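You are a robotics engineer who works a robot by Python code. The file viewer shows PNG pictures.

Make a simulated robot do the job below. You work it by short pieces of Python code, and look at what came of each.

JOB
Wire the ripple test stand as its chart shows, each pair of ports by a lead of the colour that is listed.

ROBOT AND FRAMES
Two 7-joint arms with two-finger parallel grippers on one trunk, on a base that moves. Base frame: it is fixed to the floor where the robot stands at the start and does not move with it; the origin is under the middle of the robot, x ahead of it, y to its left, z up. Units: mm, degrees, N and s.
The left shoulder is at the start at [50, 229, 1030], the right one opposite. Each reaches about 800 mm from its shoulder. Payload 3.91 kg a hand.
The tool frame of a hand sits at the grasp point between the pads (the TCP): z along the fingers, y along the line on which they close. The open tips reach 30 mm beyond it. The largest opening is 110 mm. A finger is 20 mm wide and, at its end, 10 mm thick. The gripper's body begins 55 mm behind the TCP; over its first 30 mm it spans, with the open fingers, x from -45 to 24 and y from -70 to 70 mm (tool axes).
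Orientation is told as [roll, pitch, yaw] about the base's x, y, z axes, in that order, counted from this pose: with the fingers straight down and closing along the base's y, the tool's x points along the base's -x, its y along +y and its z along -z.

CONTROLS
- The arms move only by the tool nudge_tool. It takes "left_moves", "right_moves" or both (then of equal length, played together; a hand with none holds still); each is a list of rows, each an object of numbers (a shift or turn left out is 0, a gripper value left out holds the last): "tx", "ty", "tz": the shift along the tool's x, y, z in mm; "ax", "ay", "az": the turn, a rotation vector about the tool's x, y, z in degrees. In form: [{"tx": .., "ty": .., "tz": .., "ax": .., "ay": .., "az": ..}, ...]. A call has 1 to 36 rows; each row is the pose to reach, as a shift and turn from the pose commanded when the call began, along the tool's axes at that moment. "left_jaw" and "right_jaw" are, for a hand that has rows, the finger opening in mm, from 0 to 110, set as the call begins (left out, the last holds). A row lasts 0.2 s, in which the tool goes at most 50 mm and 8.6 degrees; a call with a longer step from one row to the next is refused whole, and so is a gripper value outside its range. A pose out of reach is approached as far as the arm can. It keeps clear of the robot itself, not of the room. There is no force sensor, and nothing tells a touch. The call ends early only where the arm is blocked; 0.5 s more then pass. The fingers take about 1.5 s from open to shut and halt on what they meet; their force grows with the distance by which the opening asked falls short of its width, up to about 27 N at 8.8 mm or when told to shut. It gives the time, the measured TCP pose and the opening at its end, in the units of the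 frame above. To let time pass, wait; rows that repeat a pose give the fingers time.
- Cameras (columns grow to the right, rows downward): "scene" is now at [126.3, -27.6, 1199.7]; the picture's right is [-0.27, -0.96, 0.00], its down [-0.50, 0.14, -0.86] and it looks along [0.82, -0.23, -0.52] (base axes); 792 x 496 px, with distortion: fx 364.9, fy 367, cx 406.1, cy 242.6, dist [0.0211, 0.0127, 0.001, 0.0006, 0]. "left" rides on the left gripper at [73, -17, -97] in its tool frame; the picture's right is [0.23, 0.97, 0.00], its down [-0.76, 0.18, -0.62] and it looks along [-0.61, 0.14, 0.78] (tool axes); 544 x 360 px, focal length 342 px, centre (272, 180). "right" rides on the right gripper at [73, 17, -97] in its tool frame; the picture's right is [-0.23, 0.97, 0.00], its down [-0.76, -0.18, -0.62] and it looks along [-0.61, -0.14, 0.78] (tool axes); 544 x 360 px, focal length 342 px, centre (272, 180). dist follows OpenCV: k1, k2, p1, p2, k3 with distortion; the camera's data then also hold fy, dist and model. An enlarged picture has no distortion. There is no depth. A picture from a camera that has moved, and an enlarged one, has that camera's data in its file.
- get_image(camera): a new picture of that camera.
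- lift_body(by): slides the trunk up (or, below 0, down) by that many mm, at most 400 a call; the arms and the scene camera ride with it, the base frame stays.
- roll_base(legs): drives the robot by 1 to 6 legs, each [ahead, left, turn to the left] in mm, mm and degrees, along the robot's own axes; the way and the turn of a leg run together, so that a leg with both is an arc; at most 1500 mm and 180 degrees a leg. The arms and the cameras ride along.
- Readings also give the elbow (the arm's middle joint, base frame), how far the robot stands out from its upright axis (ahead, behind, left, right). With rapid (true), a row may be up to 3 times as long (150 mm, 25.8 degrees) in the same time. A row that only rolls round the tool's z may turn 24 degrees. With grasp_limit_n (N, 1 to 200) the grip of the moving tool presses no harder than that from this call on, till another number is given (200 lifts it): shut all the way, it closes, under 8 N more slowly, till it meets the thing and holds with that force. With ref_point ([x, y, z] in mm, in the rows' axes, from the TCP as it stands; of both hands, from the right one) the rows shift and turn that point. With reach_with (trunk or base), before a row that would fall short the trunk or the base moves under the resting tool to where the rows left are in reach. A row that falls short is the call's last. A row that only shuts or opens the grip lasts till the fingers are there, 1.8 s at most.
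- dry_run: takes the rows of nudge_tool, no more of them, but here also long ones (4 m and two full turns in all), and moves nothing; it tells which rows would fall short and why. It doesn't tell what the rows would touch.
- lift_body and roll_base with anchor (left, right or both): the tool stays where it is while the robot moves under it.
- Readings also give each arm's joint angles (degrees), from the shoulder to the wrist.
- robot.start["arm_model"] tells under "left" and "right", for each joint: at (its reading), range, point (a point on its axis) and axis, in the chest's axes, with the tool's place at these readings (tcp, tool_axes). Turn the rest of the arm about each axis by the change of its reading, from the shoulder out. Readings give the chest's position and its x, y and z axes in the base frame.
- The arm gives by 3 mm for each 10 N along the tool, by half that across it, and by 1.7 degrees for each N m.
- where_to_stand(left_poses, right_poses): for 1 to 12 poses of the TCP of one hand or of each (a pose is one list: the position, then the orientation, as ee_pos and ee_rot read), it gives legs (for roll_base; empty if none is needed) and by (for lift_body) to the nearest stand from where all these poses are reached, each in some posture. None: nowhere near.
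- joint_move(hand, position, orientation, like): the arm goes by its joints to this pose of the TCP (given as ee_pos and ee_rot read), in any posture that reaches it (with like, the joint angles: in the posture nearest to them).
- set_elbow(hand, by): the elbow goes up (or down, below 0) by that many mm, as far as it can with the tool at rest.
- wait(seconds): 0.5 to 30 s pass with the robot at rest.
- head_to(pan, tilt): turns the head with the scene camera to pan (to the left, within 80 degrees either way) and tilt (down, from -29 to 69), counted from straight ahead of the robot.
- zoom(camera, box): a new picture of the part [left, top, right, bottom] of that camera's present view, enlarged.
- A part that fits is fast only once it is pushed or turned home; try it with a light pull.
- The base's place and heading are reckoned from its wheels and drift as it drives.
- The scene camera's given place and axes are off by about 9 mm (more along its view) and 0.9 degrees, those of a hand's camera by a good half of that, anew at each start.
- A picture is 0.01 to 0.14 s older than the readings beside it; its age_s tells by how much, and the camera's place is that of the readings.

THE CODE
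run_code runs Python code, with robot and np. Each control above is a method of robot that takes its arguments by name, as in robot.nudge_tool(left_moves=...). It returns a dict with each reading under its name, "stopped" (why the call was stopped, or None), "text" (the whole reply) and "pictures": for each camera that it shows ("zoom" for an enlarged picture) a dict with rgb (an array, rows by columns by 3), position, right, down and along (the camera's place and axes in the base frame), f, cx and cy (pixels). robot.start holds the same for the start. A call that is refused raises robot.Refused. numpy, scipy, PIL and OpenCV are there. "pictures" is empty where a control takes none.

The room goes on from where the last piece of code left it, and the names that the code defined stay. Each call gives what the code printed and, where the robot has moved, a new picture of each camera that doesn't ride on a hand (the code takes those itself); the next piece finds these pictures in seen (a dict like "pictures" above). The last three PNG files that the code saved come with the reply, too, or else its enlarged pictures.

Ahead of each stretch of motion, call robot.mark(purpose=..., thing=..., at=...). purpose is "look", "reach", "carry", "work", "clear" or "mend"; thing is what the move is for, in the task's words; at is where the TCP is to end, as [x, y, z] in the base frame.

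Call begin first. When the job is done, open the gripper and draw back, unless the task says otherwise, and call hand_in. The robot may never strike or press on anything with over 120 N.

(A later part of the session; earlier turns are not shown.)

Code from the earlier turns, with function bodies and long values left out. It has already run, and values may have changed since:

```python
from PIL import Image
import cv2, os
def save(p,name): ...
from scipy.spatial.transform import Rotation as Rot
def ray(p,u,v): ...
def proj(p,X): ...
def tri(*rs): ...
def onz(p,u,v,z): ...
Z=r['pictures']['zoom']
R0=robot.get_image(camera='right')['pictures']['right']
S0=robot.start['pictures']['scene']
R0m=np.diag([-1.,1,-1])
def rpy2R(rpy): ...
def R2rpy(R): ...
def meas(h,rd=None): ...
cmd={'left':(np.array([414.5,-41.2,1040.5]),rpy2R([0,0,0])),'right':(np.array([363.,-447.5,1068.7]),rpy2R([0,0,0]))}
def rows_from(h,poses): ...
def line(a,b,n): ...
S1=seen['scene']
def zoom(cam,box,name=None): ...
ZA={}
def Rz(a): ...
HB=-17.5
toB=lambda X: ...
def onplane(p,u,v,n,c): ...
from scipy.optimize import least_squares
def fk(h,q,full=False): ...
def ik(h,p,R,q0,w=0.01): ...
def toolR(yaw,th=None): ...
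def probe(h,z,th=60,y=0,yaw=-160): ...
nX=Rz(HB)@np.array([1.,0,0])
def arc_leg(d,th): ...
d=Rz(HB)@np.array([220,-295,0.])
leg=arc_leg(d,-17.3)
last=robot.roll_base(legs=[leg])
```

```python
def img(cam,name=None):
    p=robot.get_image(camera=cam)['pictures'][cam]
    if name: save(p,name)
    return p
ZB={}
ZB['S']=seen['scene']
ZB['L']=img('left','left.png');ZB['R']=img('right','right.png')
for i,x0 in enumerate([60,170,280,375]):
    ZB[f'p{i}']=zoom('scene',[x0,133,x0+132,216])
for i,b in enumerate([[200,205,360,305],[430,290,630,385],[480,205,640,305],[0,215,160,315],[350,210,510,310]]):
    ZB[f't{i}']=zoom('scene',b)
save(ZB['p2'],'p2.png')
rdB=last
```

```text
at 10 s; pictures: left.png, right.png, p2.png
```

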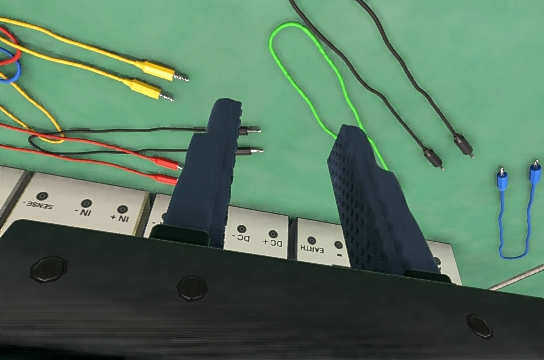

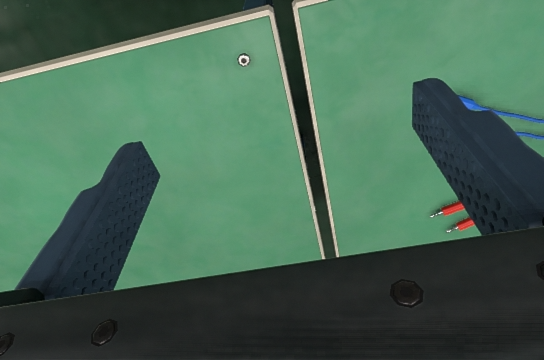

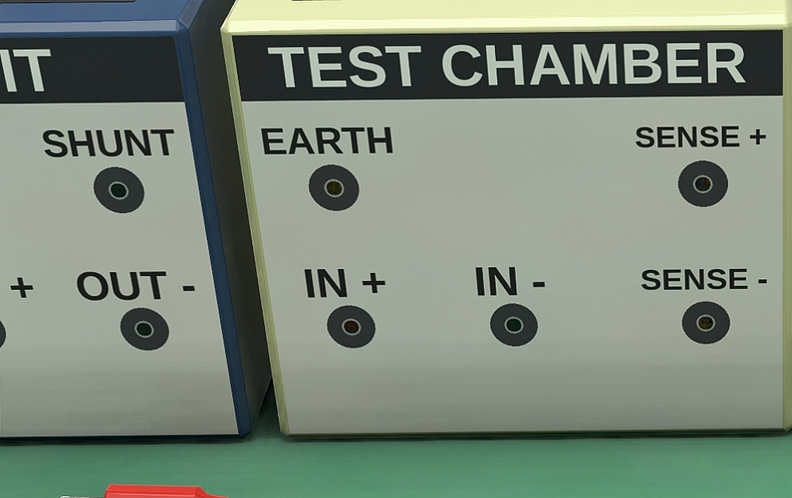

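```python
from scipy.ndimage import map_coordinates, gaussian_filter, gaussian_filter1d
def Cmat(p): 
    M=np.stack([p['right'],p['down'],p['along']],1).astype(float)
    u,_,vt=np.linalg.svd(M);return u@vt
for rd,h,p in[(robot.start,'left',robot.start['pictures']['left']),(robot.start,'right',robot.start['pictures']['right']),(rdB,'left',ZB['L']),(rdB,'right',ZB['R'])]:
    t,R=meas(h,rd);print(h,R.T@(p['position']-t),Rot.from_matrix(R.T@Cmat(p)).as_rotvec(degrees=True))
# world model (bench frame W)
PORTS={'A':(395,0),'B':(336,0),'+':(252,0),'-':(202,0),'BE':(152,0),'DC+':(82,0),'DC-':(27,0),'ACA':(82,1),'ACB':(27,1),'OUT+':(-44,0),'OUT-':(-99,0),'SHUNT':(-99,1),'TE':(-170,1),'IN+':(-170,0),'IN-':(-226,0),'S-':(-292,0),'S+':(-292,1),'AMPS':(-374,1),'V+':(-446,1),'V-':(-446,0)}
PN=list(PORTS)
PW={k:np.array([1030.,y,850+50*r]) for k,(y,r) in PORTS.items()}
stands={0:np.array([0,0,16.2]),1:np.array([0,0,16.2])}   # W = Rz(a)@odom + (x,y)
mount={'scene':np.zeros(6),'left':np.zeros(6),'right':np.zeros(6)}
def camW(p,cam,st,ms=None,ss=None,ex=None):
    m=(ms or mount)[cam];s=(ss or stands)[st]
    C=Cmat(p);pos=np.array(p['position'],float)+C@m[:3];C=C@Rot.from_rotvec(m[3:],degrees=True).as_matrix()
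    if ex is not None:
        pos=pos+ex[:3];C=Rot.from_rotvec(ex[3:],degrees=True).as_matrix()@C
    A=Rz(s[2]);pos=A@pos+np.array([s[0],s[1],0]);C=A@C
    q={k:p[k] for k in('f','cx','cy','fy','dist','rgb') if k in p}
    q.update(position=pos,right=C[:,0],down=C[:,1],along=C[:,2]);return q
def rectify(q,P,half=25,res=0.15,ax=((0,-1,0),(0,0,-1))):
    g=np.arange(-half,half+1e-6,res);a,b=np.meshgrid(g,g)
    X=P+a[...,None]*np.array(ax[0],float)+b[...,None]*np.array(ax[1],float)
    uv=proj(q,X.reshape(-1,3)).reshape(len(g),len(g),2).astype(np.float32)
    im=cv2.remap(q['rgb'],uv[...,0]-0.5,uv[...,1]-0.5,cv2.INTER_CUBIC,borderValue=(0,0,0))
    return im,g
def find_port(q,P,search=14,R=8.7):
    H,Wd=q['rgb'].shape[:2];uv=proj(q,P)[0]
    if (P-q['position'])@q['along']<20 or not(5<uv[0]<Wd-5 and 5<uv[1]<H-5): return None
    res=0.2;im,g=rectify(q,P,search+13,res);G=gaussian_filter(im.astype(float).mean(2),1.0)
    t=np.arange(-12,12.01,res);rr=np.hypot(*np.meshgrid(t,t))
    T=((rr>R+.5)&(rr<R+2.5))*1.;T/=T.sum();T2=((rr<R-.5)&(rr>R-4))*1.;T-=T2/T2.sum()
    sc=cv2.matchTemplate(G.astype(np.float32),T.astype(np.float32),cv2.TM_CCORR)
    j,i=np.unravel_index(sc.argmax(),sc.shape);c=np.array([g[i]+12,g[j]+12])
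    if sc.max()<25: return None
    for it in range(2):
        an=np.radians(np.arange(0,360,4));r=np.arange(R-2.5,R+2.5,0.05)
        xs=c[0]+np.cos(an)[:,None]*r;ys=c[1]+np.sin(an)[:,None]*r
        pr=map_coordinates(G,[(ys-g[0])/res,(xs-g[0])/res],order=1)
        d=gaussian_filter1d(pr,4,axis=1,order=1);k=d.argmax(1);st=pr[:,-15:].mean(1)-pr[:,:15].mean(1)
        ok=(st>0.6*np.percentile(st,75))&(k>3)&(k<len(r)-4)
        if ok.sum()<40: return None
        E=np.stack([xs[np.arange(len(an)),k],ys[np.arange(len(an)),k]],1)[ok]
        s=least_squares(lambda x:np.hypot(*(E-x[:2]).T)-x[2],[*c,R],loss='soft_l1',f_scale=0.1);c=s.x[:2]
    rms=np.median(np.abs(s.fun))
    X=P+np.array([0,-c[0],-c[1]])
    return dict(uv=proj(q,X)[0],off=X-P,r=s.x[2],n=int(ok.sum()),rms=rms)
def show_found(p,cam,st,search=14):
    q=camW(p,cam,st);out={}
    for k in PN:
        f=find_port(q,PW[k],search)
        if f: out[k]=f;print('  ',k,f['off'][1:],round(f['r'],2),f['n'],round(f['rms'],2))
    return out
print(toB(np.array([0,0,0.])),[Rz(16.2)@Rz(HB)@np.array([1033.5,-169.8,849.5])])
stands[0]=np.array([0,23.,16.2]);stands[1]=stands[0].copy()
for i in range(4): print('A',i);show_found(ZA[f'p{i}'],'scene',0)
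for i in range(4): print('B',i);show_found(ZB[f'p{i}'],'scene',1,22)
print('L');show_found(ZB['L'],'left',1,22)
```

```text
left [ 71.77 -18.89 -96.07] [-32.63 -25.67  73.8 ]
right [ 74.23  17.8  -98.33] [-27.3  -34.54  98.65]
left [ 73.54 -16.36 -97.07] [-32.51 -25.79  73.74]
right [ 73.04  18.52 -95.77] [-27.43 -34.48  98.67]
[0. 0. 0.] [array([1029.38, -193.2 ,  849.5 ])]
A 0
   A [-0.01 -2.71] 7.99 90 0.04
   B [-0.17 -2.59] 8.01 90 0.04
   + [-0.44 -2.42] 8.03 90 0.03
   - [-0.44 -2.32] 8.04 90 0.04
   BE [-0.34 -2.21] 8.05 90 0.05
A 1
   - [-0.48 -2.19] 8.04 90 0.03
   BE [-0.39 -2.08] 8.05 90 0.05
   DC+ [-0.38 -1.95] 8.14 90 0.07
   DC- [-0.65 -1.82] 8.09 89 0.04
   ACA [ 0.22 -1.65] 8.14 90 0.08
   ACB [-0.04 -1.46] 8.09 90 0.04
   OUT+ [-0.22 -1.68] 8.13 90 0.03
   OUT- [-0.96 -1.57] 8.14 90 0.04
   SHUNT [-0.38 -1.03] 8.14 90 0.03
A 2
   OUT+ [-0.21 -1.65] 8.12 90 0.03
   OUT- [-0.99 -1.53] 8.14 90 0.04
   SHUNT [-0.4  -1.01] 8.14 90 0.04
   TE [-0.28 -0.76] 8.16 90 0.06
   IN+ [-0.88 -1.39] 8.16 90 0.06
   IN- [-0.99 -1.27] 8.12 90 0.03
   S- [-1.5  -1.14] 8.2 90 0.05
   S+ [-0.92 -0.36] 8.21 90 0.05
A 3
   IN- [-0.94 -1.3 ] 8.12 90 0.03
   S- [-1.45 -1.16] 8.2 90 0.05
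   S+ [-0.86 -0.4 ] 8.2 90 0.05
   AMPS [-0.79 -0.12] 8.23 90 0.07
   V+ [-1.03  0.11] 8.25 90 0.05
   V- [-1.61 -0.86] 8.25 90 0.06
B 0
   B [4.97 1.44] 7.99 90 0.06
   + [5.49 0.75] 8.03 90 0.07
   - [5.86 0.34] 8.05 90 0.05
   BE [ 6.28 -0.06] 8.08 90 0.03
B 1
   BE [6.2  0.01] 8.06 90 0.04
   DC+ [ 6.49 -0.56] 8.16 90 0.06
   DC- [ 6.36 -1.02] 8.12 90 0.03
   ACA [6.82 0.19] 8.17 90 0.03
   ACB [ 6.68 -0.16] 8.13 90 0.03
   OUT+ [ 6.83 -1.59] 8.16 90 0.04
B 2
   OUT- [ 6.18 -2.18] 8.19 90 0.04
   SHUNT [ 6.47 -1.  ] 8.19 90 0.04
   TE [ 6.45 -1.43] 8.24 90 0.04
   IN+ [ 6.17 -2.75] 8.23 90 0.07
   IN- [ 5.89 -3.22] 8.2 90 0.05
   S- [ 5.03 -3.76] 8.29 90 0.04
   S+ [ 5.32 -2.2 ] 8.29 90 0.05
B 3
   S- [ 4.99 -3.76] 8.29 90 0.06
   S+ [ 5.27 -2.2 ] 8.29 90 0.05
   AMPS [ 4.73 -2.71] 8.33 90 0.07
   V+ [ 3.83 -3.16] 8.37 90 0.07
   V- [ 3.56 -5.05] 8.37 90 0.07
L
   B [25.01 12.12] 7.33 40 0.09
   - [-20.12   6.99] 7.43 90 0.13
   BE [-17.36   5.69] 7.56 89 0.11
   DC+ [-13.99   3.53] 7.64 85 0.15
   DC- [-12.41   2.14] 7.63 87 0.14
   IN+ [-9.36 -3.49] 8.0 90 0.1
   IN- [-9.68 -5.09] 7.99 90 0.09
   S- [-11.26  -7.08] 8.12 90 0.14
at 10 s; pictures: none, as the robot has not moved
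```

```python
BOX={'A':0,'B':0,'+':1,'-':1,'BE':1,'DC+':2,'DC-':2,'ACA':2,'ACB':2,'OUT+':2,'OUT-':2,'SHUNT':2,'TE':3,'IN+':3,'IN-':3,'S-':3,'S+':3,'AMPS':4,'V+':4,'V-':4}
COLS=sorted({y for y,r in PORTS.values()})
shots={}   # id -> dict(cam,st,p(no rgb base pose),obs=[(name,x,y normalized,sigma)])
pts3={}    # free tie points
def strip(p): return {k:v for k,v in p.items() if k!='rgb'}
def norm_uv(p,uv):
    f=p['f'];fy=p.get('fy',f)
    if 'dist' in p:
        K=np.array([[f,0,p['cx']],[0,fy,p['cy']],[0,0,1.]])
        return cv2.undistortPoints(np.array([[uv]],float),K,np.array(p['dist'],float))[0,0]
    return np.array([(uv[0]-p['cx'])/f,(uv[1]-p['cy'])/fy])
def add_obs(sid,cam,st,p,name,uv,sig_px):
    sh=shots.setdefault(sid,dict(cam=cam,st=st,pos=np.array(p['position'],float),C=Cmat(p),obs={},ex=np.zeros(6)))
    sh['obs'][name]=(norm_uv(p,uv),sig_px/p['f'])
def add_ports(sid,cam,st,p,search=14,sig=None,skip=(),verbose=False):
    q=camW(p,cam,st,ex=shots[sid]['ex'] if sid in shots else None);got=[]
    for k in PN:
        if k in skip: continue
        f=find_port(q,PW[k],search,R=8.1)
        if f and f['n']>=60 and f['rms']<0.2 and abs(f['r']-8)<0.8:
            add_obs(sid,cam,st,p,k,f['uv'],sig or (0.25 if p['f']<400 else 0.6));got.append(k)
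            if verbose: print('  ',k,f['off'][1:],round(f['r'],2),f['n'],round(f['rms'],2))
    return got
model=dict(Y=np.array(COLS,float),Z=np.array([850.,900]),bx=np.zeros(5),bz=np.zeros(5))
def port_xyz(m,k):
    y,r=PORTS[k];return np.array([1030+m['bx'][BOX[k]],m['Y'][COLS.index(y)],m['Z'][r]])
SIGP,SIGR=0.7,0.08
def BA(verbose=True):
    from scipy.sparse import lil_matrix
    sk=list(stands);cams=list(mount);sids=list(shots);pk=list(pts3)
    x0=np.r_[model['Y'],model['Z'],model['bx'],np.concatenate([stands[k] for k in sk]),np.concatenate([mount[c] for c in cams]),np.concatenate([shots[s]['ex'] for s in sids]),np.concatenate([pts3[k] for k in pk]) if pk else []]
    def un(x):
        i=len(COLS);m=dict(Y=x[:i],Z=x[i:i+2],bx=x[i+2:i+7]);i+=7
        ss={k:x[i+3*j:i+3*j+3] for j,k in enumerate(sk)};i+=3*len(sk)
        ms={c:x[i+6*j:i+6*j+6] for j,c in enumerate(cams)};i+=6*len(cams)
        ex={s:x[i+6*j:i+6*j+6] for j,s in enumerate(sids)};i+=6*len(sids)
        pt={k:x[i+3*j:i+3*j+3] for j,k in enumerate(pk)}
        return m,ss,ms,ex,pt
    def res(x,rep=False):
        m,ss,ms,ex,pt=un(x);r=[]
        P={k:port_xyz(m,k) for k in PN};P.update(pt)
        Rm={c:Rot.from_rotvec(ms[c][3:],degrees=True).as_matrix() for c in cams};As={k:Rz(ss[k][2]) for k in sk}
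        Ex=Rot.from_rotvec(np.array([ex[s][3:] for s in sids]),degrees=True).as_matrix()
        for j,s in enumerate(sids):
            sh=shots[s];c=sh['cam'];A=As[sh['st']];t=ss[sh['st']]
            pos=A@(sh['pos']+sh['C']@ms[c][:3]+ex[s][:3])+np.array([t[0],t[1],0]);C=A@Ex[j]@sh['C']@Rm[c]
            X=(np.array([P[k] for k in sh['obs']])-pos)@C
            o=np.array([v[0] for v in sh['obs'].values()]);sg=np.array([v[1] for v in sh['obs'].values()])
            e=(X[:,:2]/X[:,2:]-o)/sg[:,None];r.append(e.ravel())
            if rep: print(s,len(e),'rms',round(float(np.sqrt((e**2).mean())),2),'worst',list(sh['obs'])[np.abs(e).max(1).argmax()],round(float(np.abs(e).max()),1),'ex',ex[s])
            r.append(ex[s]/np.array([SIGP]*3+[SIGR]*3))
        for c in cams: r.append(ms[c]/(np.array([5,5,8,.6,.6,.6]) if c=='scene' else np.array([3,3,4,.35,.35,.35])))
        for a,b in zip(sk[:-1],sk[1:]):
            o=np.r_[stand_at[b],0];d=Rz(ss[a][2])@o+np.r_[ss[a][:2],0]-Rz(ss[b][2])@o-np.r_[ss[b][:2],0]
            r.append(np.r_[d[:2]/6,(ss[a][2]-ss[b][2])/0.7])
        r.append(m['bx']/0.5);r.append([(m['Y'][COLS.index(-170)]+170)/0.01])
        r.append(extra_res(m,pt))
        return np.concatenate(r)
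    s=least_squares(res,x0,loss='soft_l1',f_scale=3,max_nfev=25,x_scale='jac')
    m,ss,ms,ex,pt=un(s.x);model.update(m);stands.update(ss);mount.update(ms);pts3.update(pt)
    for k in sids: shots[k]['ex']=ex[k]
    for k in PN: PW[k]=port_xyz(model,k)
    cov=np.linalg.pinv(s.jac.T@s.jac);sd=un(np.sqrt(np.diag(cov)))
    if verbose:
        res(s.x,True);print('Y',model['Y'],'\nZ',model['Z'],sd[0]['Z'],'bx',model['bx'])
        for k in sk: print('stand',k,stands[k],sd[1][k])
        for c in cams: print(c,mount[c],sd[2][c])
    return sd
def extra_res(m,pt):
    z=np.array([v[2] for k,v in pt.items() if k.startswith('tip')])
    return (z-z.mean())/0.7 if len(z) else np.zeros(0)
stand_at={0:np.zeros(2),1:np.array([117.,-341])}
for i in range(4): add_ports('A','scene',0,ZA[f'p{i}']);add_ports('B','scene',1,ZB[f'p{i}'])
add_ports('A0','scene',0,Z)
add_ports('BL','left',1,ZB['L'],22,skip=('B','A','+'))
BA();
ZB['L0']=zoom('left',[120,40,280,200],'l0.png');ZB['L1']=zoom('left',[400,120,544,216],'l1.png')
save(ZB['t0'],'t0.png')
```

```text
A 20 rms 0.11 worst + 0.3 ex [ 0.05  0.03  0.12  0.01 -0.03 -0.  ]
B 19 rms 0.12 worst OUT- 0.3 ex [ 0.09 -0.03 -0.08 -0.01  0.01 -0.01]
A0 13 rms 0.05 worst OUT- 0.1 ex [-0.06  0.03 -0.07  0.01  0.02 -0.  ]
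BL 7 rms 0.25 worst - 0.4 ex [-0.08 -0.03  0.03 -0.    0.    0.01]
Y [-438.64 -368.91 -289.5  -224.74 -170.   -100.59  -45.84   23.79   78.5   147.94  197.65  247.6   331.97  391.47] 
Z [849.16 898.91] [5.15 4.73] bx [-0.06  0.02  0.07 -0.01 -0.01]
stand 0 [ -4.53 -13.88  18.59] [10.79  6.65  0.32]
stand 1 [ -4.41 -19.24  18.96] [8.24 4.96 0.29]
scene [-2.78 -1.05 16.8  -0.01  0.8   0.95] [3.79 3.32 3.7  0.21 0.22 0.13]
left [-0.71 -0.41 -2.55 -0.    0.19 -0.17] [2.74 2.74 3.61 0.3  0.25 0.17]
right [ 0.  0. -0. -0. -0.  0.] [3.   3.   4.   0.35 0.35 0.35]
at 10 s; pictures: l0.png, l1.png, t0.png
```

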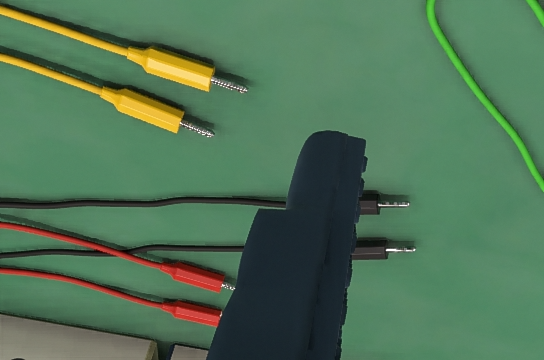

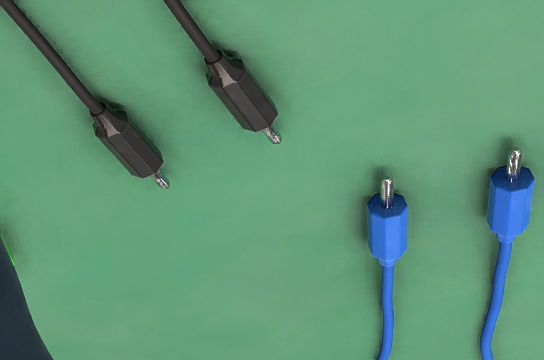

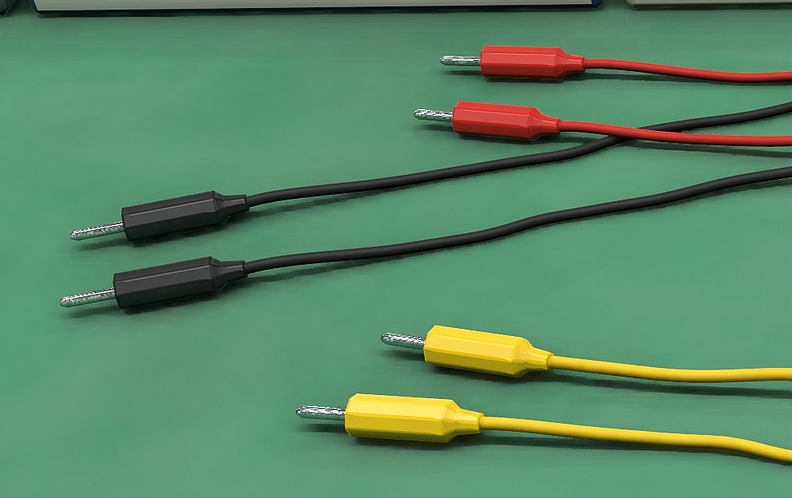

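```python
YT={-446:-440,-374:-370,-292:-290,-226:-225,-170:-170,-99:-100,-44:-45,27:25,82:80,152:150,202:200,252:250,336:335,395:395}
def extra_res(m,pt):
    z=np.array([v[2] for k,v in pt.items() if k.startswith('tip')])
    r=[(m['Y']-np.array([YT[c] for c in COLS]))/0.3,[(m['Z'][1]-m['Z'][0]-50)/0.1]]
    if len(z): r.append((z-z.mean())/0.7)
    return np.concatenate(r)
T=[('A','scene',0,ZA['t5'],{'rF':(251,88),'rN':(257,124),'bF':(50,202),'bN':(76,247),'yF':(342,272),'yN':(312,319)}),
('B','scene',1,ZB['t0'],{'rF':(440,61),'rN':(413,113),'bF':(70,235),'bN':(59,302),'yF':(380,338),'yN':(296,410)}),
('BL','left',1,ZB['L0'],{'yN':(248,90),'yF':(214,135),'bN':(410,204),'bF':(415,249)}),
('BL','left',1,ZB['L1'],{'kF':(169,187),'kN':(279,142),'uR':(387,179),'uL':(516,150)}),
('A','scene',0,ZA['t2'],{'kN':(53,218),'kF':(107,187)}),
('A','scene',0,ZA['t1'],{'uL':(662,213),'uR':(724,190)}),
('A','scene',0,ZA['t4'],{'y1':(239,432),'y2':(293,403),'u1':(587,310),'u2':(543,250)}),
('AR','right',0,R0,{'y1':(208,138),'y2':(180,147),'u1':(51,177),'u2':(47,202)})]
for sid,cam,st,p,d in T:
    for k,uv in d.items():
        add_obs(sid,cam,st,p,'tip'+k,uv,1.5 if p['f']>400 else 1.)
        pts3.setdefault('tip'+k,onz(camW(p,cam,st),*uv,811))
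BA();print({k:v.round(1) for k,v in pts3.items()})
def cw(p,cam,st,sid=None): return camW(p,cam,st,ex=shots[sid]['ex'] if sid in shots else None)
ztab=model['Z'][0]-45
q=cw(ZB['S'],'scene',1,'B')
print([onz(q,u,v,ztab) for u,v in[(2,423),(400,411),(790,407)]])
def o2w(X,st): s=stands[st];return Rz(s[2])@X+np.array([s[0],s[1],0])
def w2o(X,st): s=stands[st];return Rz(-s[2])@(X-np.array([s[0],s[1],0]))
print(o2w(np.array(last['chest position']),1),stands[1][2]-18.62)
q=cw(ZB['p2'],'scene',1,'B');print(onplane(q,500,434,np.array([1.,0,0]),1030),onplane(q,500,429,np.array([1.,0,0]),1030))
```

```text
A 34 rms 0.18 worst tipuL 0.5 ex [ 0.08 -0.01  0.23  0.02 -0.02  0.  ]
B 25 rms 0.17 worst tipyN 0.5 ex [ 0.05 -0.   -0.15 -0.02 -0.   -0.01]
A0 13 rms 0.06 worst ACB 0.1 ex [-0.08  0.03 -0.08  0.01  0.02 -0.  ]
BL 15 rms 0.19 worst tipbN 0.4 ex [-0.03 -0.08  0.08  0.   -0.    0.02]
AR 4 rms 0.36 worst tipy2 0.6 ex [-0.03  0.07 -0.08  0.01  0.01 -0.  ]
Y [-440.08 -369.99 -290.11 -225.   -170.   -100.12  -45.05   24.99   80.02  149.91  199.93  250.12  335.04  394.93] 
Z [848.44 898.46] [2.98 2.96] bx [-0.07  0.02  0.09 -0.01 -0.03]
stand 0 [-10.83 -11.91  18.56] [2.63 3.28 0.22]
stand 1 [ -9.28 -19.17  18.95] [2.72 3.37 0.21]
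scene [-1.68 -1.94 17.29  0.04  0.76  0.94] [2.51 2.47 2.85 0.16 0.18 0.1 ]
left [-1.68  0.93 -1.98 -0.04  0.34 -0.2 ] [2.37 2.36 2.91 0.19 0.19 0.15]
right [ 1.09 -1.57  1.26  0.18  0.14  0.19] [2.48 2.48 3.43 0.31 0.3  0.28]
{'tiprF': array([981.6, -74.9, 809.7]), 'tiprN': array([942.8, -74.4, 809.8]), 'tipbF': array([867.6,  24.8, 809.6]), 'tipbN': array([830.2,  13. , 809.5]), 'tipyF': array([809.5, -98.3, 809.7]), 'tipyN': array([775.4, -82. , 809.6]), 'tipkF': array([831.3, 280.2, 809.7]), 'tipkN': array([797.5, 301.1, 809.5]), 'tipuR': array([803.8, 351.7, 809.5]), 'tipuL': array([777. , 381.5, 809.4]), 'tipy1': array([ 622.3, -382.3,  809.7]), 'tipy2': array([ 639.6, -415.7,  809.5]), 'tipu1': array([ 701.3, -588.2,  809.5]), 'tipu2': array([ 747.4, -607.2,  809.6])}
[array([582.16, 121.41, 803.44]), array([ 579.79, -294.23,  803.44]), array([ 585.17, -712.26,  803.44])]
[ 213.06 -304.   1030.  ] 0.3298448539600116
[1030.   -217.21  806.38] [1030.   -217.35  808.38]
at 10 s; pictures: none, as the robot has not moved
```

```python
z=zoom('scene',[500,380,792,496]);
im=(255*(z['rgb']/255.)**0.55).astype(np.uint8);Image.fromarray(im).save('leg.png')
z0=ZA['S0'];im=(255*(z0['rgb'][300:,540:]/255.)**0.55).astype(np.uint8);Image.fromarray(im).resize((756,588)).save('leg0.png')
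zl=z
```

```text
at 10 s; pictures: leg.png, leg0.png
```

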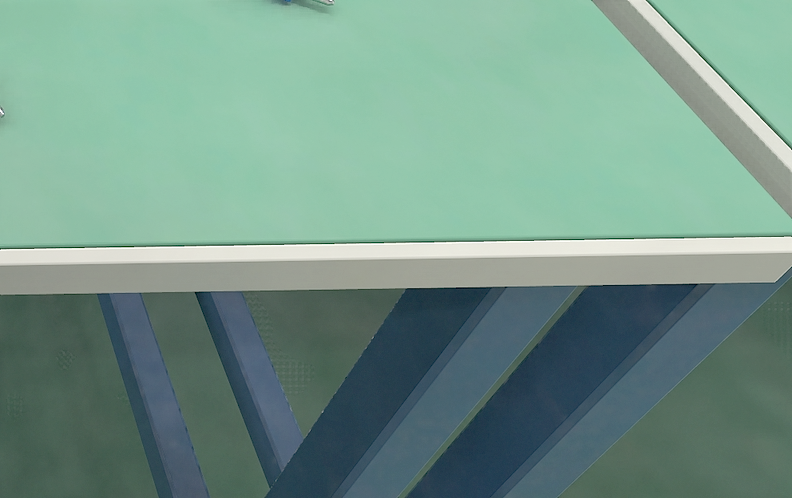

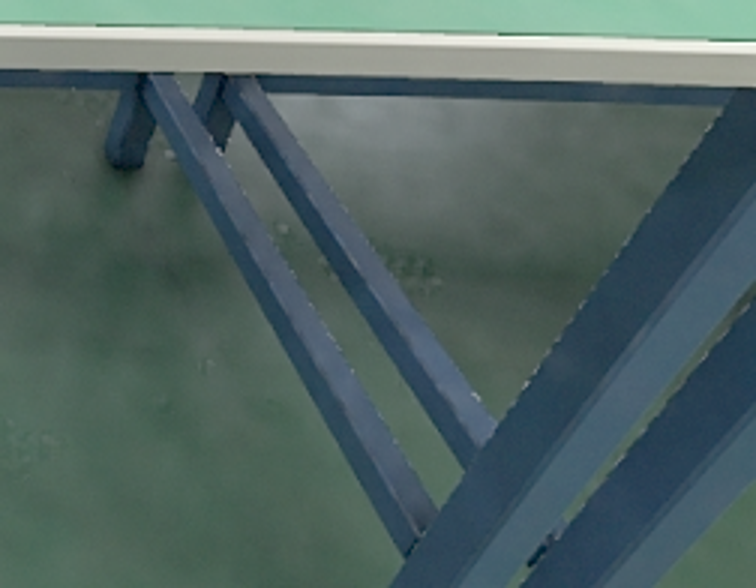

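```python
qa=cw(zl,'scene',1,'B');qb=cw(S0,'scene',0,'A0')
def plane(q,a,b):
    o,d1=ray(q,*a);_,d2=ray(q,*b);n=np.cross(d1,d2);n/=np.linalg.norm(n);return n,n@o
def inter(pa,pb):
    for z in(600,300):
        print(z,np.linalg.solve(np.array([pa[0][:2],pb[0][:2]]),[pa[1]-pa[0][2]*z,pb[1]-pb[0][2]*z]))
f=lambda u,v:(540+u/3,300+v/3)
inter(plane(qa,(406,290),(266,497)),plane(qb,f(730,92),f(392,586)))
inter(plane(qa,(500,290),(336,497)),plane(qb,f(755,200),f(462,586)))
print(onplane(qa,400,258,np.array([0,0,1.]),801),onplane(qa,400,243,np.array([0,0,1.]),803.5))
```

```text
600 [ 713.24 -732.65]
300 [ 660.58 -668.44]
600 [ 741.64 -835.08]
300 [  884.06 -1032.  ]
[ 578.08 -557.81  801.  ] [ 582.76 -559.42  803.5 ]
at 10 s; pictures: none, as the robot has not moved
```

```python
robot.mark(purpose='reach',thing='leads on the bench',at=w2o(np.array([815,0,1050.]),1).tolist())
last=robot.roll_base(legs=[[202,13,0]]);print(last['text'])
stands[2]=stands[1].copy();stand_at[2]=np.array(last['chest position'][:2]);ST=2
print(o2w(np.array(last['chest position']),2))
```

```text
t: 11.5
left_ee_pos: [781.4, -239.7, 1048.3]
left_ee_rot: [0.0, -15.1, -18.3]
left_width: 40.6
left_joint angles: [116.5, 65.1, -80.9, 114.0, 102.7, -105.6, 51.1]
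left_elbow: [641.1, 27.8, 1097.6]
right_ee_pos: [514.1, -928.7, 1068.9]
right_ee_rot: [0.0, 0.0, -18.4]
right_width: 110.1
right_joint angles: [-2.5, 118.9, 19.5, 94.1, 120.7, -102.4, 13.2]
right_elbow: [223.3, -883.8, 1183.3]
trunk travel left (down, up): [-250.0, 253.0]
robot x, y, heading: [310.8, -390.7, -18.5]
stands out: [426.0, 295.0, 567.0, 564.0]
chest position: [312.0, -390.5, 1030.2]
chest axes: [[0.9488, -0.3158, -0.0002], [0.3158, 0.9488, 0.0], [0.0002, 0.0, 1.0]]
head pan, tilt: [0.1, 35.1]
[ 412.62 -287.18 1030.2 ]
at 11 s; pictures: scene
```

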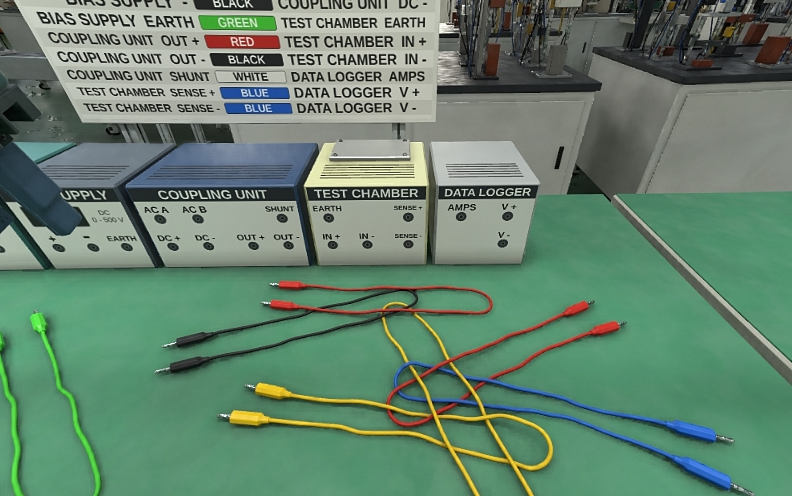

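```python
def zoom_at(cam,st,P,halfpx,name=None,base=None):
    base=base or img(cam);q=camW(base,cam,st);u,v=proj(q,P)[0]
    H,Wd=base['rgb'].shape[:2];hw=halfpx;hh=halfpx*H/Wd
    u=np.clip(u,hw,Wd-hw);v=np.clip(v,hh,H-hh)
    return zoom(cam,[round(u-hw),round(v-hh),round(u+hw),round(v+hh)],name)
ZC={'S':seen['scene']}
for i,x0 in enumerate([20,130,260,390]):
    ZC[f'p{i}']=zoom('scene',[x0,180,x0+160,280]);print(add_ports('C','scene',2,ZC[f'p{i}']))
ZC['L']=img('left','left.png');print(add_ports('CL','left',2,ZC['L'],verbose=True))
ZC['t0']=zoom('scene',[225,255,357,338],'t0.png')
ZC['t1']=zoom('scene',[200,362,332,445],'t1.png')
BA();
```

```text
['+', '-', 'BE', 'DC+', 'ACA']
['DC+', 'DC-', 'ACA', 'ACB', 'OUT+', 'SHUNT']
['OUT-', 'SHUNT', 'TE', 'IN+', 'IN-', 'S-', 'S+']
['S-', 'S+', 'AMPS', 'V+', 'V-']
   A [-2.31 -0.29] 7.77 90 0.13
   B [-1.66 -0.47] 7.82 90 0.13
   + [-1.08 -0.74] 7.82 90 0.13
   DC+ [-0.26 -1.17] 7.95 90 0.1
   DC- [-0.19 -1.25] 7.88 90 0.08
   ACA [-0.18 -1.23] 7.91 90 0.15
   ACB [-0.08 -1.36] 7.93 90 0.07
   OUT- [-0.29 -1.64] 7.92 90 0.08
   SHUNT [-0.23 -1.59] 7.93 90 0.09
   TE [-0.38 -1.62] 7.95 90 0.1
   IN+ [-0.36 -1.69] 7.93 90 0.09
   IN- [-0.73 -1.93] 7.9 90 0.1
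['A', 'B', '+', 'DC+', 'DC-', 'ACA', 'ACB', 'OUT-', 'SHUNT', 'TE', 'IN+', 'IN-']
A 34 rms 0.17 worst tipbN 0.5 ex [ 0.08 -0.03  0.25  0.01 -0.01  0.  ]
B 25 rms 0.17 worst tipyN 0.5 ex [-0.25  0.14 -0.08 -0.01  0.    0.03]
A0 13 rms 0.06 worst ACB 0.1 ex [-0.08  0.04 -0.05  0.    0.02 -0.  ]
BL 15 rms 0.18 worst DC+ 0.4 ex [ 0.27 -0.2  -0.33 -0.01  0.02  0.  ]
AR 4 rms 0.36 worst tipy2 0.6 ex [-0.03  0.07 -0.09  0.02  0.01 -0.  ]
C 18 rms 0.08 worst ACB 0.2 ex [ 0.31 -0.13 -0.11  0.   -0.01 -0.04]
CL 12 rms 0.11 worst + 0.2 ex [-0.3   0.11  0.43  0.01 -0.02  0.02]
Y [-440.07 -369.98 -290.12 -225.03 -170.   -100.15  -45.05   24.97   80.    149.91  199.93  250.12  335.05  394.94] 
Z [847.46 897.49] [2.72 2.71] bx [-0.06  0.02  0.05  0.01 -0.02]
stand 0 [-11.31 -12.63  18.6 ] [2.49 3.1  0.21]
stand 1 [ -9.33 -19.58  18.95] [2.62 3.26 0.21]
stand 2 [ -8.65 -22.09  19.09] [2.6  3.58 0.2 ]
scene [-2.03 -2.04 18.12 -0.01  0.79  0.96] [2.41 2.37 2.77 0.11 0.17 0.1 ]
left [-1.87  1.09 -2.21  0.01  0.43 -0.2 ] [2.29 2.3  2.87 0.15 0.17 0.13]
right [ 1.12 -1.66  1.56  0.2   0.16  0.22] [2.45 2.45 3.42 0.3  0.3  0.28]
at 11 s; pictures: left.png, t0.png, t1.png
```

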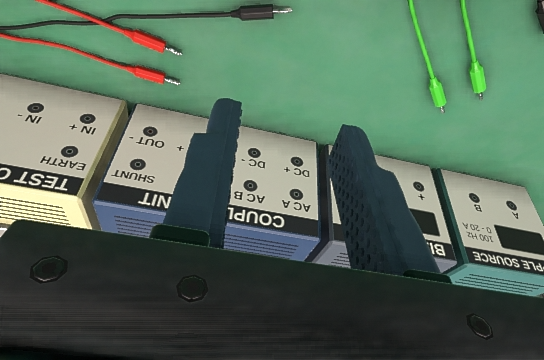

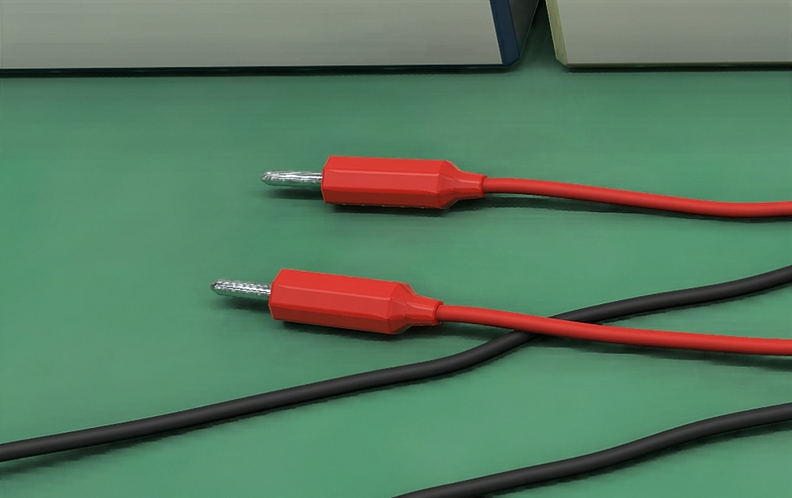

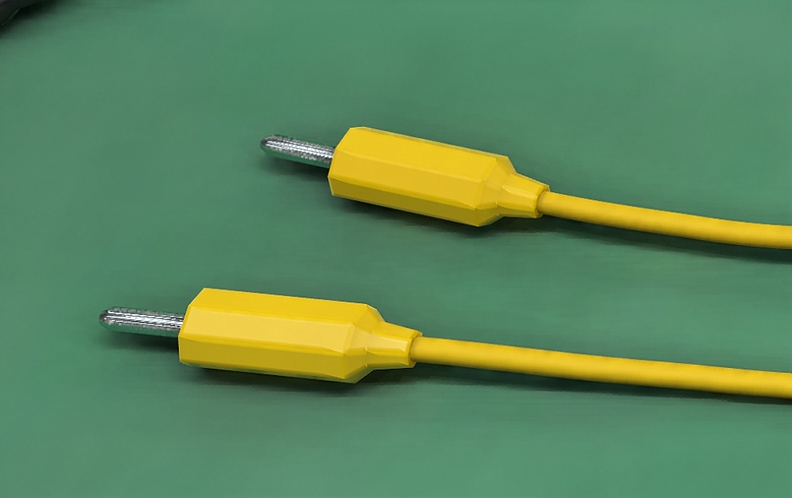

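```python
SIGP,SIGR=0.35,0.04
T=[('C','scene',2,ZC['t0'],{'rF':(260,177),'rN':(210,286)}),('C','scene',2,ZC['t1'],{'yF':(260,142),'yN':(98,317)})]
for sid,cam,st,p,d in T:
    for k,uv in d.items(): add_obs(sid,cam,st,p,'tip'+k,uv,1.5)
BA(False);print(model['Z'],mount)
zpl=np.mean([v[2] for k,v in pts3.items()]);print('plug axis',zpl)
q=cw(ZC['t1'],'scene',2,'C')
P=[onz(q,u,v,zpl) for u,v in[(98,317),(191,327),(362,343),(385,345),(416,348)]]
print([round(np.linalg.norm(a-P[0]),1) for a in P], 76/q['f']*((P[1]-q['position'])@q['along']))
# nominal hand camera mounts in the tool frame
def nominal(h):
    s=1 if h=='left' else -1
    al=np.array([-0.6069,0.1418*s,0.7820]);rt=np.array([0.2259*s,0.9741,0]);al/=np.linalg.norm(al);rt-=al*(rt@al);rt/=np.linalg.norm(rt)
    return np.array([73.,-17*s,-97]),np.stack([rt,np.cross(al,rt),al],1)
for rd,h,p in[(robot.start,'left',robot.start['pictures']['left']),(rdB,'left',ZB['L']),(last,'left',ZC['L']),(robot.start,'right',R0)]:
    t,R=meas(h,rd);print(h,R.T@(p['position']-t),Rot.from_matrix((R.T@Cmat(p)).T@nominal(h)[1]).as_rotvec(degrees=True))
def camT(p,h):
    t,C=nominal(h);m=mount[h];pos=t+C@m[:3];C=C@Rot.from_rotvec(m[3:],degrees=True).as_matrix()
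    q={k:p[k] for k in('f','cx','cy','rgb')};q.update(position=pos,right=C[:,0],down=C[:,1],along=C[:,2]);return q
zf=zoom('left',[190,80,400,219]);q=camT(zf,'left');im=np.ascontiguousarray((255*(zf['rgb']/255.)**0.6).astype(np.uint8))
for s in(-1,1):
    for x in(-10,10):
        for y in(20.3,30.3):
            a,b=proj(q,np.array([[x,s*y,30],[x,s*y,10.]]))
            cv2.line(im,tuple(a.astype(int)),tuple(b.astype(int)),(255,0,0) if y<25 else (255,255,0),1)
Image.fromarray(im).save('f.png')
```

```text
[846.7  896.73] {'scene': array([-2.15, -1.8 , 19.16, -0.01,  0.81,  0.97]), 'left': array([-2.09,  1.45, -1.27,  0.07,  0.43, -0.18]), 'right': array([ 1.12, -1.68,  1.92,  0.21,  0.18,  0.24])}
plug axis 808.3165888030722
[np.float64(0.0), np.float64(17.4), np.float64(48.8), np.float64(53.0), np.float64(58.6)] 13.442430079842094
left [ 71.77 -18.89 -96.07] [ 0.01 -0.13 -0.03]
left [ 73.54 -16.36 -97.07] [ 0.   -0.    0.08]
left [ 72.78 -18.15 -96.18] [ 0.    0.1  -0.01]
right [ 74.23  17.8  -98.33] [-0.05  0.02  0.06]
at 11 s; pictures: f.png
```

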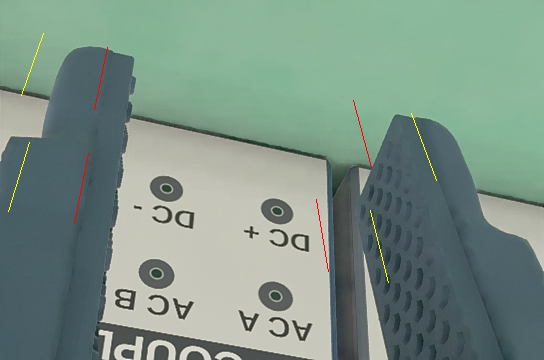

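```python
def gam(p,g=0.55): return np.ascontiguousarray((255*(p['rgb']/255.)**g).astype(np.uint8))
FL40=[zoom('left',[185,88,276,148]),zoom('left',[305,115,396,175])]
Image.fromarray(np.hstack([gam(a) for a in FL40])).save('f.png')
FR110=[zoom('right',[95,130,186,190]),zoom('right',[385,70,476,130])]
Image.fromarray(np.hstack([gam(a) for a in FR110])).save('g.png')
L0=robot.start['pictures']['left']
a=gam(L0);Image.fromarray(np.hstack([cv2.resize(a[70:130,85:176],None,fx=6,fy=6,interpolation=cv2.INTER_CUBIC),cv2.resize(a[130:190,375:466],None,fx=6,fy=6,interpolation=cv2.INTER_CUBIC)])).save('h.png')
print([(p['f'],p['cx'],p['cy'],p['rgb'].shape) for p in FL40+FR110])
```

```text
[(2043.8, 520.1, 550.6, (360, 544, 3)), (2043.8, -197.3, 389.2, (360, 544, 3)), (2043.8, 1058.1, 299.6, (360, 544, 3)), (2043.8, -675.5, 658.2, (360, 544, 3))]
at 11 s; pictures: f.png, g.png, h.png
```

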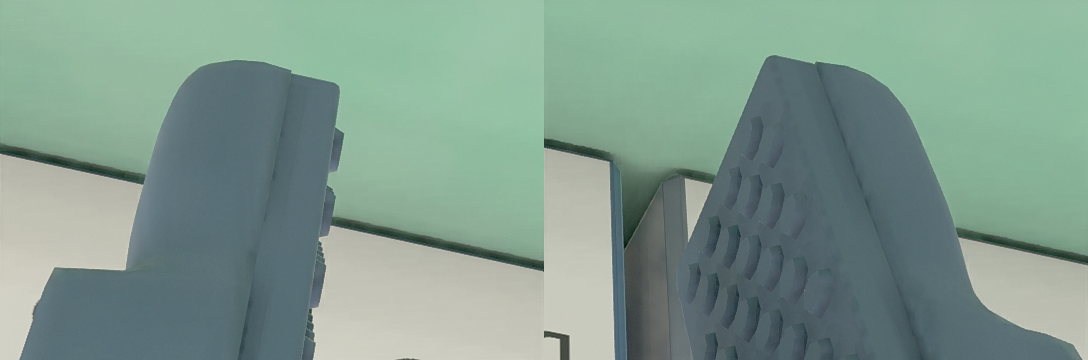

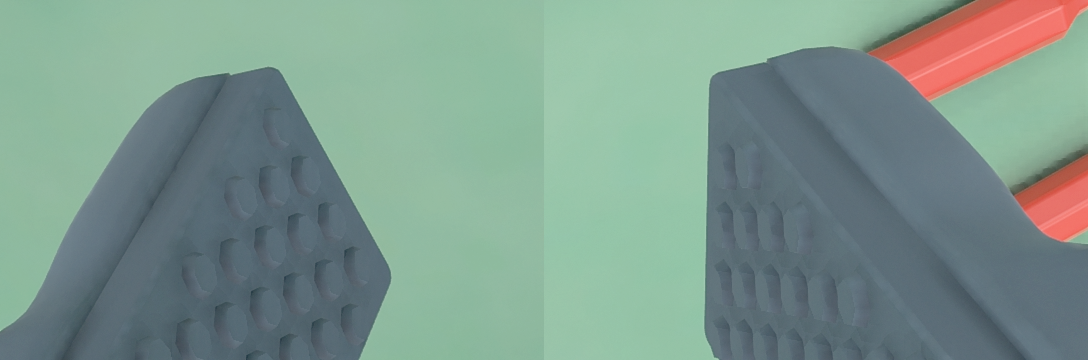

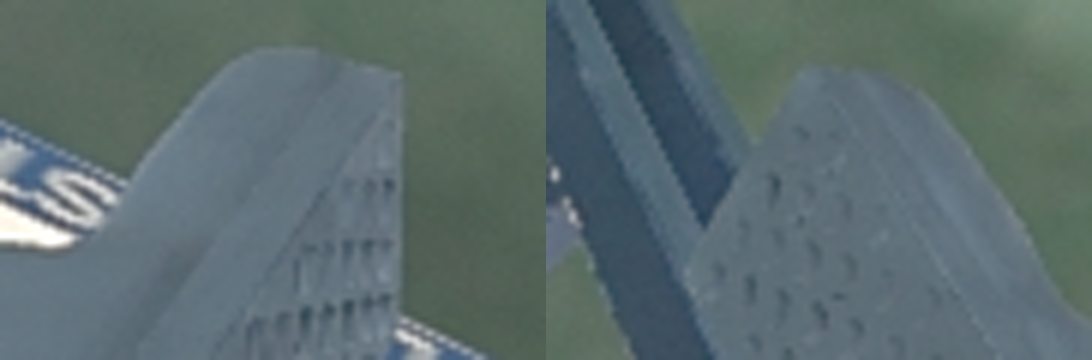

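```python
FOBS=[('left',40.6,-1,1,FL40[0],(339,86),2),('left',40.6,1,1,FL40[1],(225,56),2),('left',40.6,1,-1,FL40[1],(133,288),3),
('left',110.1,-1,1,L0,(152,82.2),.6),('left',110.1,1,1,L0,(417.8,141.2),.6),('left',110.1,1,-1,L0,(398,175.8),.8),
('right',110.1,-1,1,FR110[0],(274,68),2),('right',110.1,-1,-1,FR110[0],(391,277),3),('right',110.1,1,1,FR110[1],(167,75),2),('right',110.1,1,-1,FR110[1],(161,335),3)]
FOBS=[(h,w,sy,sx,norm_uv(p,uv),sg/p['f']) for h,w,sy,sx,p,uv,sg in FOBS]
pts3['fing']=np.array([9.6,0.7,30.])
NOM={h:nominal(h) for h in('left','right')}
_src_ms={}
def finger_res(ms,fg):
    r=[]
    for h,w,sy,sx,o,sg in FOBS:
        t,C=NOM[h];m=ms[h];pos=t+C@m[:3];C=C@Rot.from_rotvec(m[3:],degrees=True).as_matrix()
        X=(np.array([sx*fg[0],sy*(w/2+fg[1]),fg[2]])-pos)@C;r.append((X[:2]/X[2]-o)/sg)
    r.append((fg-np.array([9.6,0.7,30]))/np.array([.7,.7,.7]))
    return np.concatenate(r)
def BA(verbose=True,only=None,nfev=15):
    sk=list(stands);cams=list(mount);sids=[s for s in shots if only is None or s in only];pk=list(pts3)
    x0=np.r_[model['Y'],model['Z'],model['bx'],np.concatenate([stands[k] for k in sk]),np.concatenate([mount[c] for c in cams]),np.concatenate([shots[s]['ex'] for s in sids]),np.concatenate([pts3[k] for k in pk])]
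    def un(x):
        i=len(COLS);m=dict(Y=x[:i],Z=x[i:i+2],bx=x[i+2:i+7]);i+=7
        ss={k:x[i+3*j:i+3*j+3] for j,k in enumerate(sk)};i+=3*len(sk)
        ms={c:x[i+6*j:i+6*j+6] for j,c in enumerate(cams)};i+=6*len(cams)
        ex={s:x[i+6*j:i+6*j+6] for j,s in enumerate(sids)};i+=6*len(sids)
        pt={k:x[i+3*j:i+3*j+3] for j,k in enumerate(pk)}
        return m,ss,ms,ex,pt
    OB={s:(list(shots[s]['obs']),np.array([v[0] for v in shots[s]['obs'].values()]),np.array([v[1] for v in shots[s]['obs'].values()])) for s in sids}
    def res(x,rep=False):
        m,ss,ms,ex,pt=un(x);r=[]
        P={k:port_xyz(m,k) for k in PN};P.update(pt)
        Rm={c:Rot.from_rotvec(ms[c][3:],degrees=True).as_matrix() for c in cams};As={k:Rz(ss[k][2]) for k in sk}
        Ex=Rot.from_rotvec(np.array([ex[s][3:] for s in sids]),degrees=True).as_matrix()
        for j,s in enumerate(sids):
            sh=shots[s];c=sh['cam'];A=As[sh['st']];t=ss[sh['st']];nm,o,sg=OB[s]
            pos=A@(sh['pos']+sh['C']@ms[c][:3]+ex[s][:3])+np.array([t[0],t[1],0]);C=A@Ex[j]@sh['C']@Rm[c]
            X=(np.array([P[k] for k in nm])-pos)@C
            e=(X[:,:2]/X[:,2:]-o)/(0.5*sg[:,None]);r.append(e.ravel())
            if rep and (rep is True or s in rep): print(s,len(e),'rms',round(float(np.sqrt((e**2).mean())),2),'worst',nm[np.abs(e).max(1).argmax()],round(float(np.abs(e).max()),1),'ex',ex[s])
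            r.append(ex[s]/np.array([SIGP]*3+[SIGR]*3))
        for c in cams: r.append(ms[c]/(np.array([7,7,12,.7,.7,.7]) if c=='scene' else np.array([5,5,6,.45,.45,.45])))
        for a,b in zip(sk[:-1],sk[1:]):
            o=np.r_[stand_at[b],0];d=As[a]@o+np.r_[ss[a][:2],0]-As[b]@o-np.r_[ss[b][:2],0]
            r.append(np.r_[d[:2]/6,(ss[a][2]-ss[b][2])/0.7])
        r.append(m['bx']/0.3);r.append([(m['Y'][COLS.index(-170)]+170)/0.01])
        r.append(extra_res(m,pt));fr=finger_res(ms,pt['fing']);r.append(fr)
        if rep: print('finger res',fr.round(1),pt['fing'])
        return np.concatenate(r)
    s=least_squares(res,x0,loss='soft_l1',f_scale=3,max_nfev=nfev,x_scale='jac')
    m,ss,ms,ex,pt=un(s.x);model.update(m);stands.update(ss);mount.update(ms);pts3.update(pt)
    for k in sids: shots[k]['ex']=ex[k]
    for k in PN: PW[k]=port_xyz(model,k)
    cov=np.linalg.pinv(s.jac.T@s.jac);sd=un(np.sqrt(np.diag(cov)))
    if verbose:
        res(s.x,verbose);print('Z',model['Z'],sd[0]['Z'],'bx',model['bx'])
        print('stand',sk[-1],stands[sk[-1]],sd[1][sk[-1]])
        for c in cams: print(c,mount[c],sd[2][c])
    return sd
BA();zpl=np.mean([v[2] for k,v in pts3.items() if k.startswith('tip')]);print('plug axis',zpl)
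```

```text
A 34 rms 0.37 worst tipyN 1.4 ex [ 0.08 -0.07  0.18  0.01  0.    0.02]
B 25 rms 0.4 worst tiprF 1.2 ex [-0.33 -0.3   0.03 -0.02  0.01 -0.  ]
A0 13 rms 0.1 worst ACB 0.3 ex [-0.02  0.09 -0.05  0.    0.01  0.01]
BL 15 rms 0.58 worst tipyF 1.8 ex [ 0.43  1.73 -0.12  0.02 -0.01  0.03]
AR 4 rms 0.67 worst tipy2 1.2 ex [-0.05  0.08 -0.06  0.01  0.01 -0.  ]
C 22 rms 0.29 worst tipyF 1.0 ex [-0.01 -0.57 -0.15 -0.01 -0.02 -0.05]
CL 12 rms 0.38 worst IN- 0.7 ex [ 0.08  3.32  0.49 -0.01 -0.03 -0.01]
finger res [-1.2  0.2 -0.4  0.1 -0.6 -2.9 -0.5  1.2  0.8 -0.8 -0.5 -0.3  0.1 -0.3 -0.   0.9 -0.1 -0.6 -0.1  0.8  0.3  0.5 -3. ] [ 9.78  1.07 27.9 ]
Z [846.5  896.53] [1.24 1.23] bx [-0.08  0.04  0.06  0.07  0.07]
stand 2 [ -9.83 -21.33  19.15] [0.72 1.59 0.1 ]
scene [-1.21 -1.85 19.74 -0.02  0.82  0.99] [0.91 1.03 1.1  0.06 0.08 0.05]
left [-7.56  0.43 -0.58  0.02  0.5  -0.18] [0.22 0.68 1.03 0.08 0.08 0.06]
right [-2.66  1.31  1.02  0.47  0.53  0.43] [0.58 0.97 0.91 0.24 0.2  0.09]
plug axis 808.2219113166883
at 11 s; pictures: none, as the robot has not moved
```

```python
def toolW_from_cam(p,h,st):
    t,C=NOM[h];Rt=Cmat(p)@C.T;pos=np.array(p['position'])-Rt@t
    return o2w(pos,st),Rz(stands[st][2])@Rt
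pT,RT=toolW_from_cam(ZC['L'],'left',2);print(pT,R2rpy(RT),o2w(meas('left')[0],2))
z=zoom('scene',[0,160,132,243]);q=cw(z,'scene',2,'C');im=gam(z)
for sy in(-1,1):
    c=np.array([[9.8,sy*21.3,10],[9.8,sy*21.3,29],[-9.8,sy*21.3,29],[-9.8,sy*21.3,10]])
    cv2.polylines(im,[proj(q,pT+c@RT.T).round().astype(np.int32)],False,(255,0,0),1)
Image.fromarray(im).save('f.png')
for i in range(3):
    r=robot.get_image(camera='left');print(r['pictures']['left']['position'],r.get('left_ee_pos'))
```

```text
[ 807.46    7.17 1047.59] [ -0.05 -15.12   0.78] [ 806.97    8.51 1048.3 ]
[ 685.2 -227.  1122.2] None
[ 685.2 -227.  1122.2] None
[ 685.2 -227.  1122.2] None
at 11 s; pictures: f.png
```

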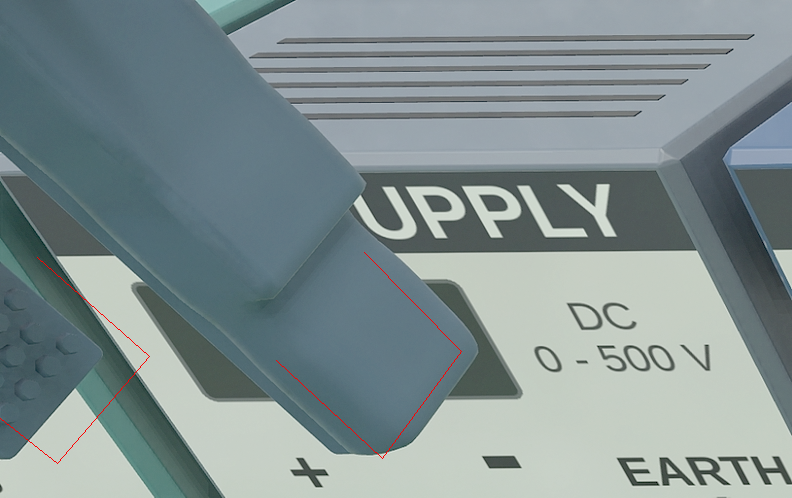

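```python
TH=25.
def v2R(v): return Rz(v[3])@Rot.from_euler('x',v[5],degrees=True).as_matrix()@Rot.from_euler('y',-v[4],degrees=True).as_matrix()@R0m
def R2v(R,yaw_near=0):
    a=Rot.from_matrix(R@R0m).as_euler('ZXY',degrees=True);y=a[0]+360*round((yaw_near-a[0])/360)
    return np.array([y,-a[2],a[1]])
bias={'left':np.array([0,3.,0.3]),'right':np.zeros(3)}   # true minus read, in W
yawnow={'left':0,'right':0}
def here(h,p=None):
    p=p or img(h);t,R=toolW_from_cam(p,h,ST);return np.r_[t+bias[h],R2v(R,yawnow[h])]
def path(v0,wps,vmax=42,wmax=7.8,vend=None,blend=0.9):
    V=np.array([v0]+[w[:6] for w in wps],float);sp=[w[6] if len(w)>6 else vmax for w in wps]
    T=[0]
    for a,b,s in zip(V[:-1],V[1:],sp):
        ang=np.degrees(np.linalg.norm(Rot.from_matrix(v2R(a).T@v2R(b)).as_rotvec()))
        ang=max(ang,np.linalg.norm(b[3:]-a[3:])*0.999) if abs(b[3]-a[3])>90 else ang
        T.append(T[-1]+max(np.linalg.norm(b[:3]-a[:3])/s,ang/wmax,0.05))
    pad=blend*1.6;dt=0.02;t=np.arange(-pad-4*blend,T[-1]+pad+4*blend,dt)
    X=np.stack([gaussian_filter1d(np.interp(t,T,V[:,i]),blend*0.6/dt,mode='nearest') for i in range(6)],1)
    n=int(np.ceil(T[-1]+pad*1.2));ts=np.linspace(-pad*0.6,T[-1]+pad*0.6,n+1)[1:]
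    out=np.stack([np.interp(ts,t,X[:,i]) for i in range(6)],1);out[-1]=V[-1]
    return out
def mkrows(v0,vs):
    Ra=v2R(v0);rows=[]
    for v in vs:
        t=Ra.T@(v[:3]-v0[:3]);a=Rot.from_matrix(Ra.T@v2R(v)).as_rotvec(degrees=True)
        rows.append(dict(tx=float(t[0]),ty=float(t[1]),tz=float(t[2]),ax=float(a[0]),ay=float(a[1]),az=float(a[2])))
    return rows
def go(h,wps,purpose,thing,jaw=None,v0=None,dry=False,hold=0,**kw):
    global last
    v0=here(h) if v0 is None else v0
    vs=path(v0,wps,**kw)
    if hold: vs=np.vstack([np.tile(v0,(hold,1)),vs])
    if len(vs)<=36:
        d=robot.dry_run(**{h+'_moves':mkrows(v0,vs)})['text']
    else: d=robot.dry_run(**{h+'_moves':mkrows(v0,vs[::-1][::2][::-1])})['text']
    if dry or d!='every row is in reach': print(len(vs),'rows:',d);return False
    robot.mark(purpose=purpose,thing=thing,at=w2o(vs[-1][:3]-bias[h],ST).round(1).tolist())
    a=v0
    for i in range(0,len(vs),36):
        arg={h+'_moves':mkrows(a,vs[i:i+36])}
        if jaw is not None and i==0: arg[h+'_jaw']=jaw
        last=robot.nudge_tool(**arg);a=vs[i:i+36][-1]
        if last['stopped']: print('STOPPED',last['stopped']);break
    yawnow[h]=vs[-1][3];aim[h]=vs[-1].copy()
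    v=here(h);print(len(vs),'rows; at',v.round(1),'err',(v-vs[-1]).round(1),'w',last[h+'_width'],'q',last[h+'_joint angles'],'chest z',last['chest position'][2])
    return not last['stopped']
aim={}
ZT=801.8;ZP=ZT+6.3
FRONT=28.5;PIN=17.4
def grasp_v(tip,yaw,dz=0,side=0):
    d=np.array([np.cos(np.radians(yaw)),np.sin(np.radians(yaw))]);n=np.array([-d[1],d[0]])
    xy=np.array(tip[:2])-d*(PIN+FRONT)+n*side
    return np.array([xy[0],xy[1],ZT+32.0+dz,yaw,TH,0])
def plug_from(q,tipuv,rearuv,z=None):
    z=z or ZP;a=onz(q,*tipuv,z);b=onz(q,*rearuv,z);d=a-b
    yaw=np.degrees(np.arctan2(d[1],d[0]));print('tip',a.round(1),'yaw',round(yaw,1),'len',round(np.linalg.norm(d),1));return a,yaw
q=cw(ZC['t0'],'scene',2,'C')
tip,yaw=plug_from(q,(210,286),(440,313));plug_from(q,(260,177),(484,185))
g=grasp_v(tip,yaw);print(g,here('left'))
up=lambda v,dz,sp=None:np.r_[v[:2],v[2]+dz,v[3:6]] if sp is None else np.r_[v[:2],v[2]+dz,v[3:6],sp]
pre=up(g,40)
go('left',[np.r_[g[0]-15,g[1]+10,g[2]+90,g[3]-8,TH,0],pre],'reach','red lead',jaw=30,dry=True)
```

```text
tip [942.5 -74.5 808.1] yaw 80.3 len 58.4
tip [981.7 -74.7 808.1] yaw 86.2 len 58.1
[ 934.73 -119.7   833.8    80.32   25.      0.  ] [ 807.46   10.17 1047.89    0.76   15.12   -0.05]
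13 rows: every row is in reach
at 11 s; pictures: scene
```

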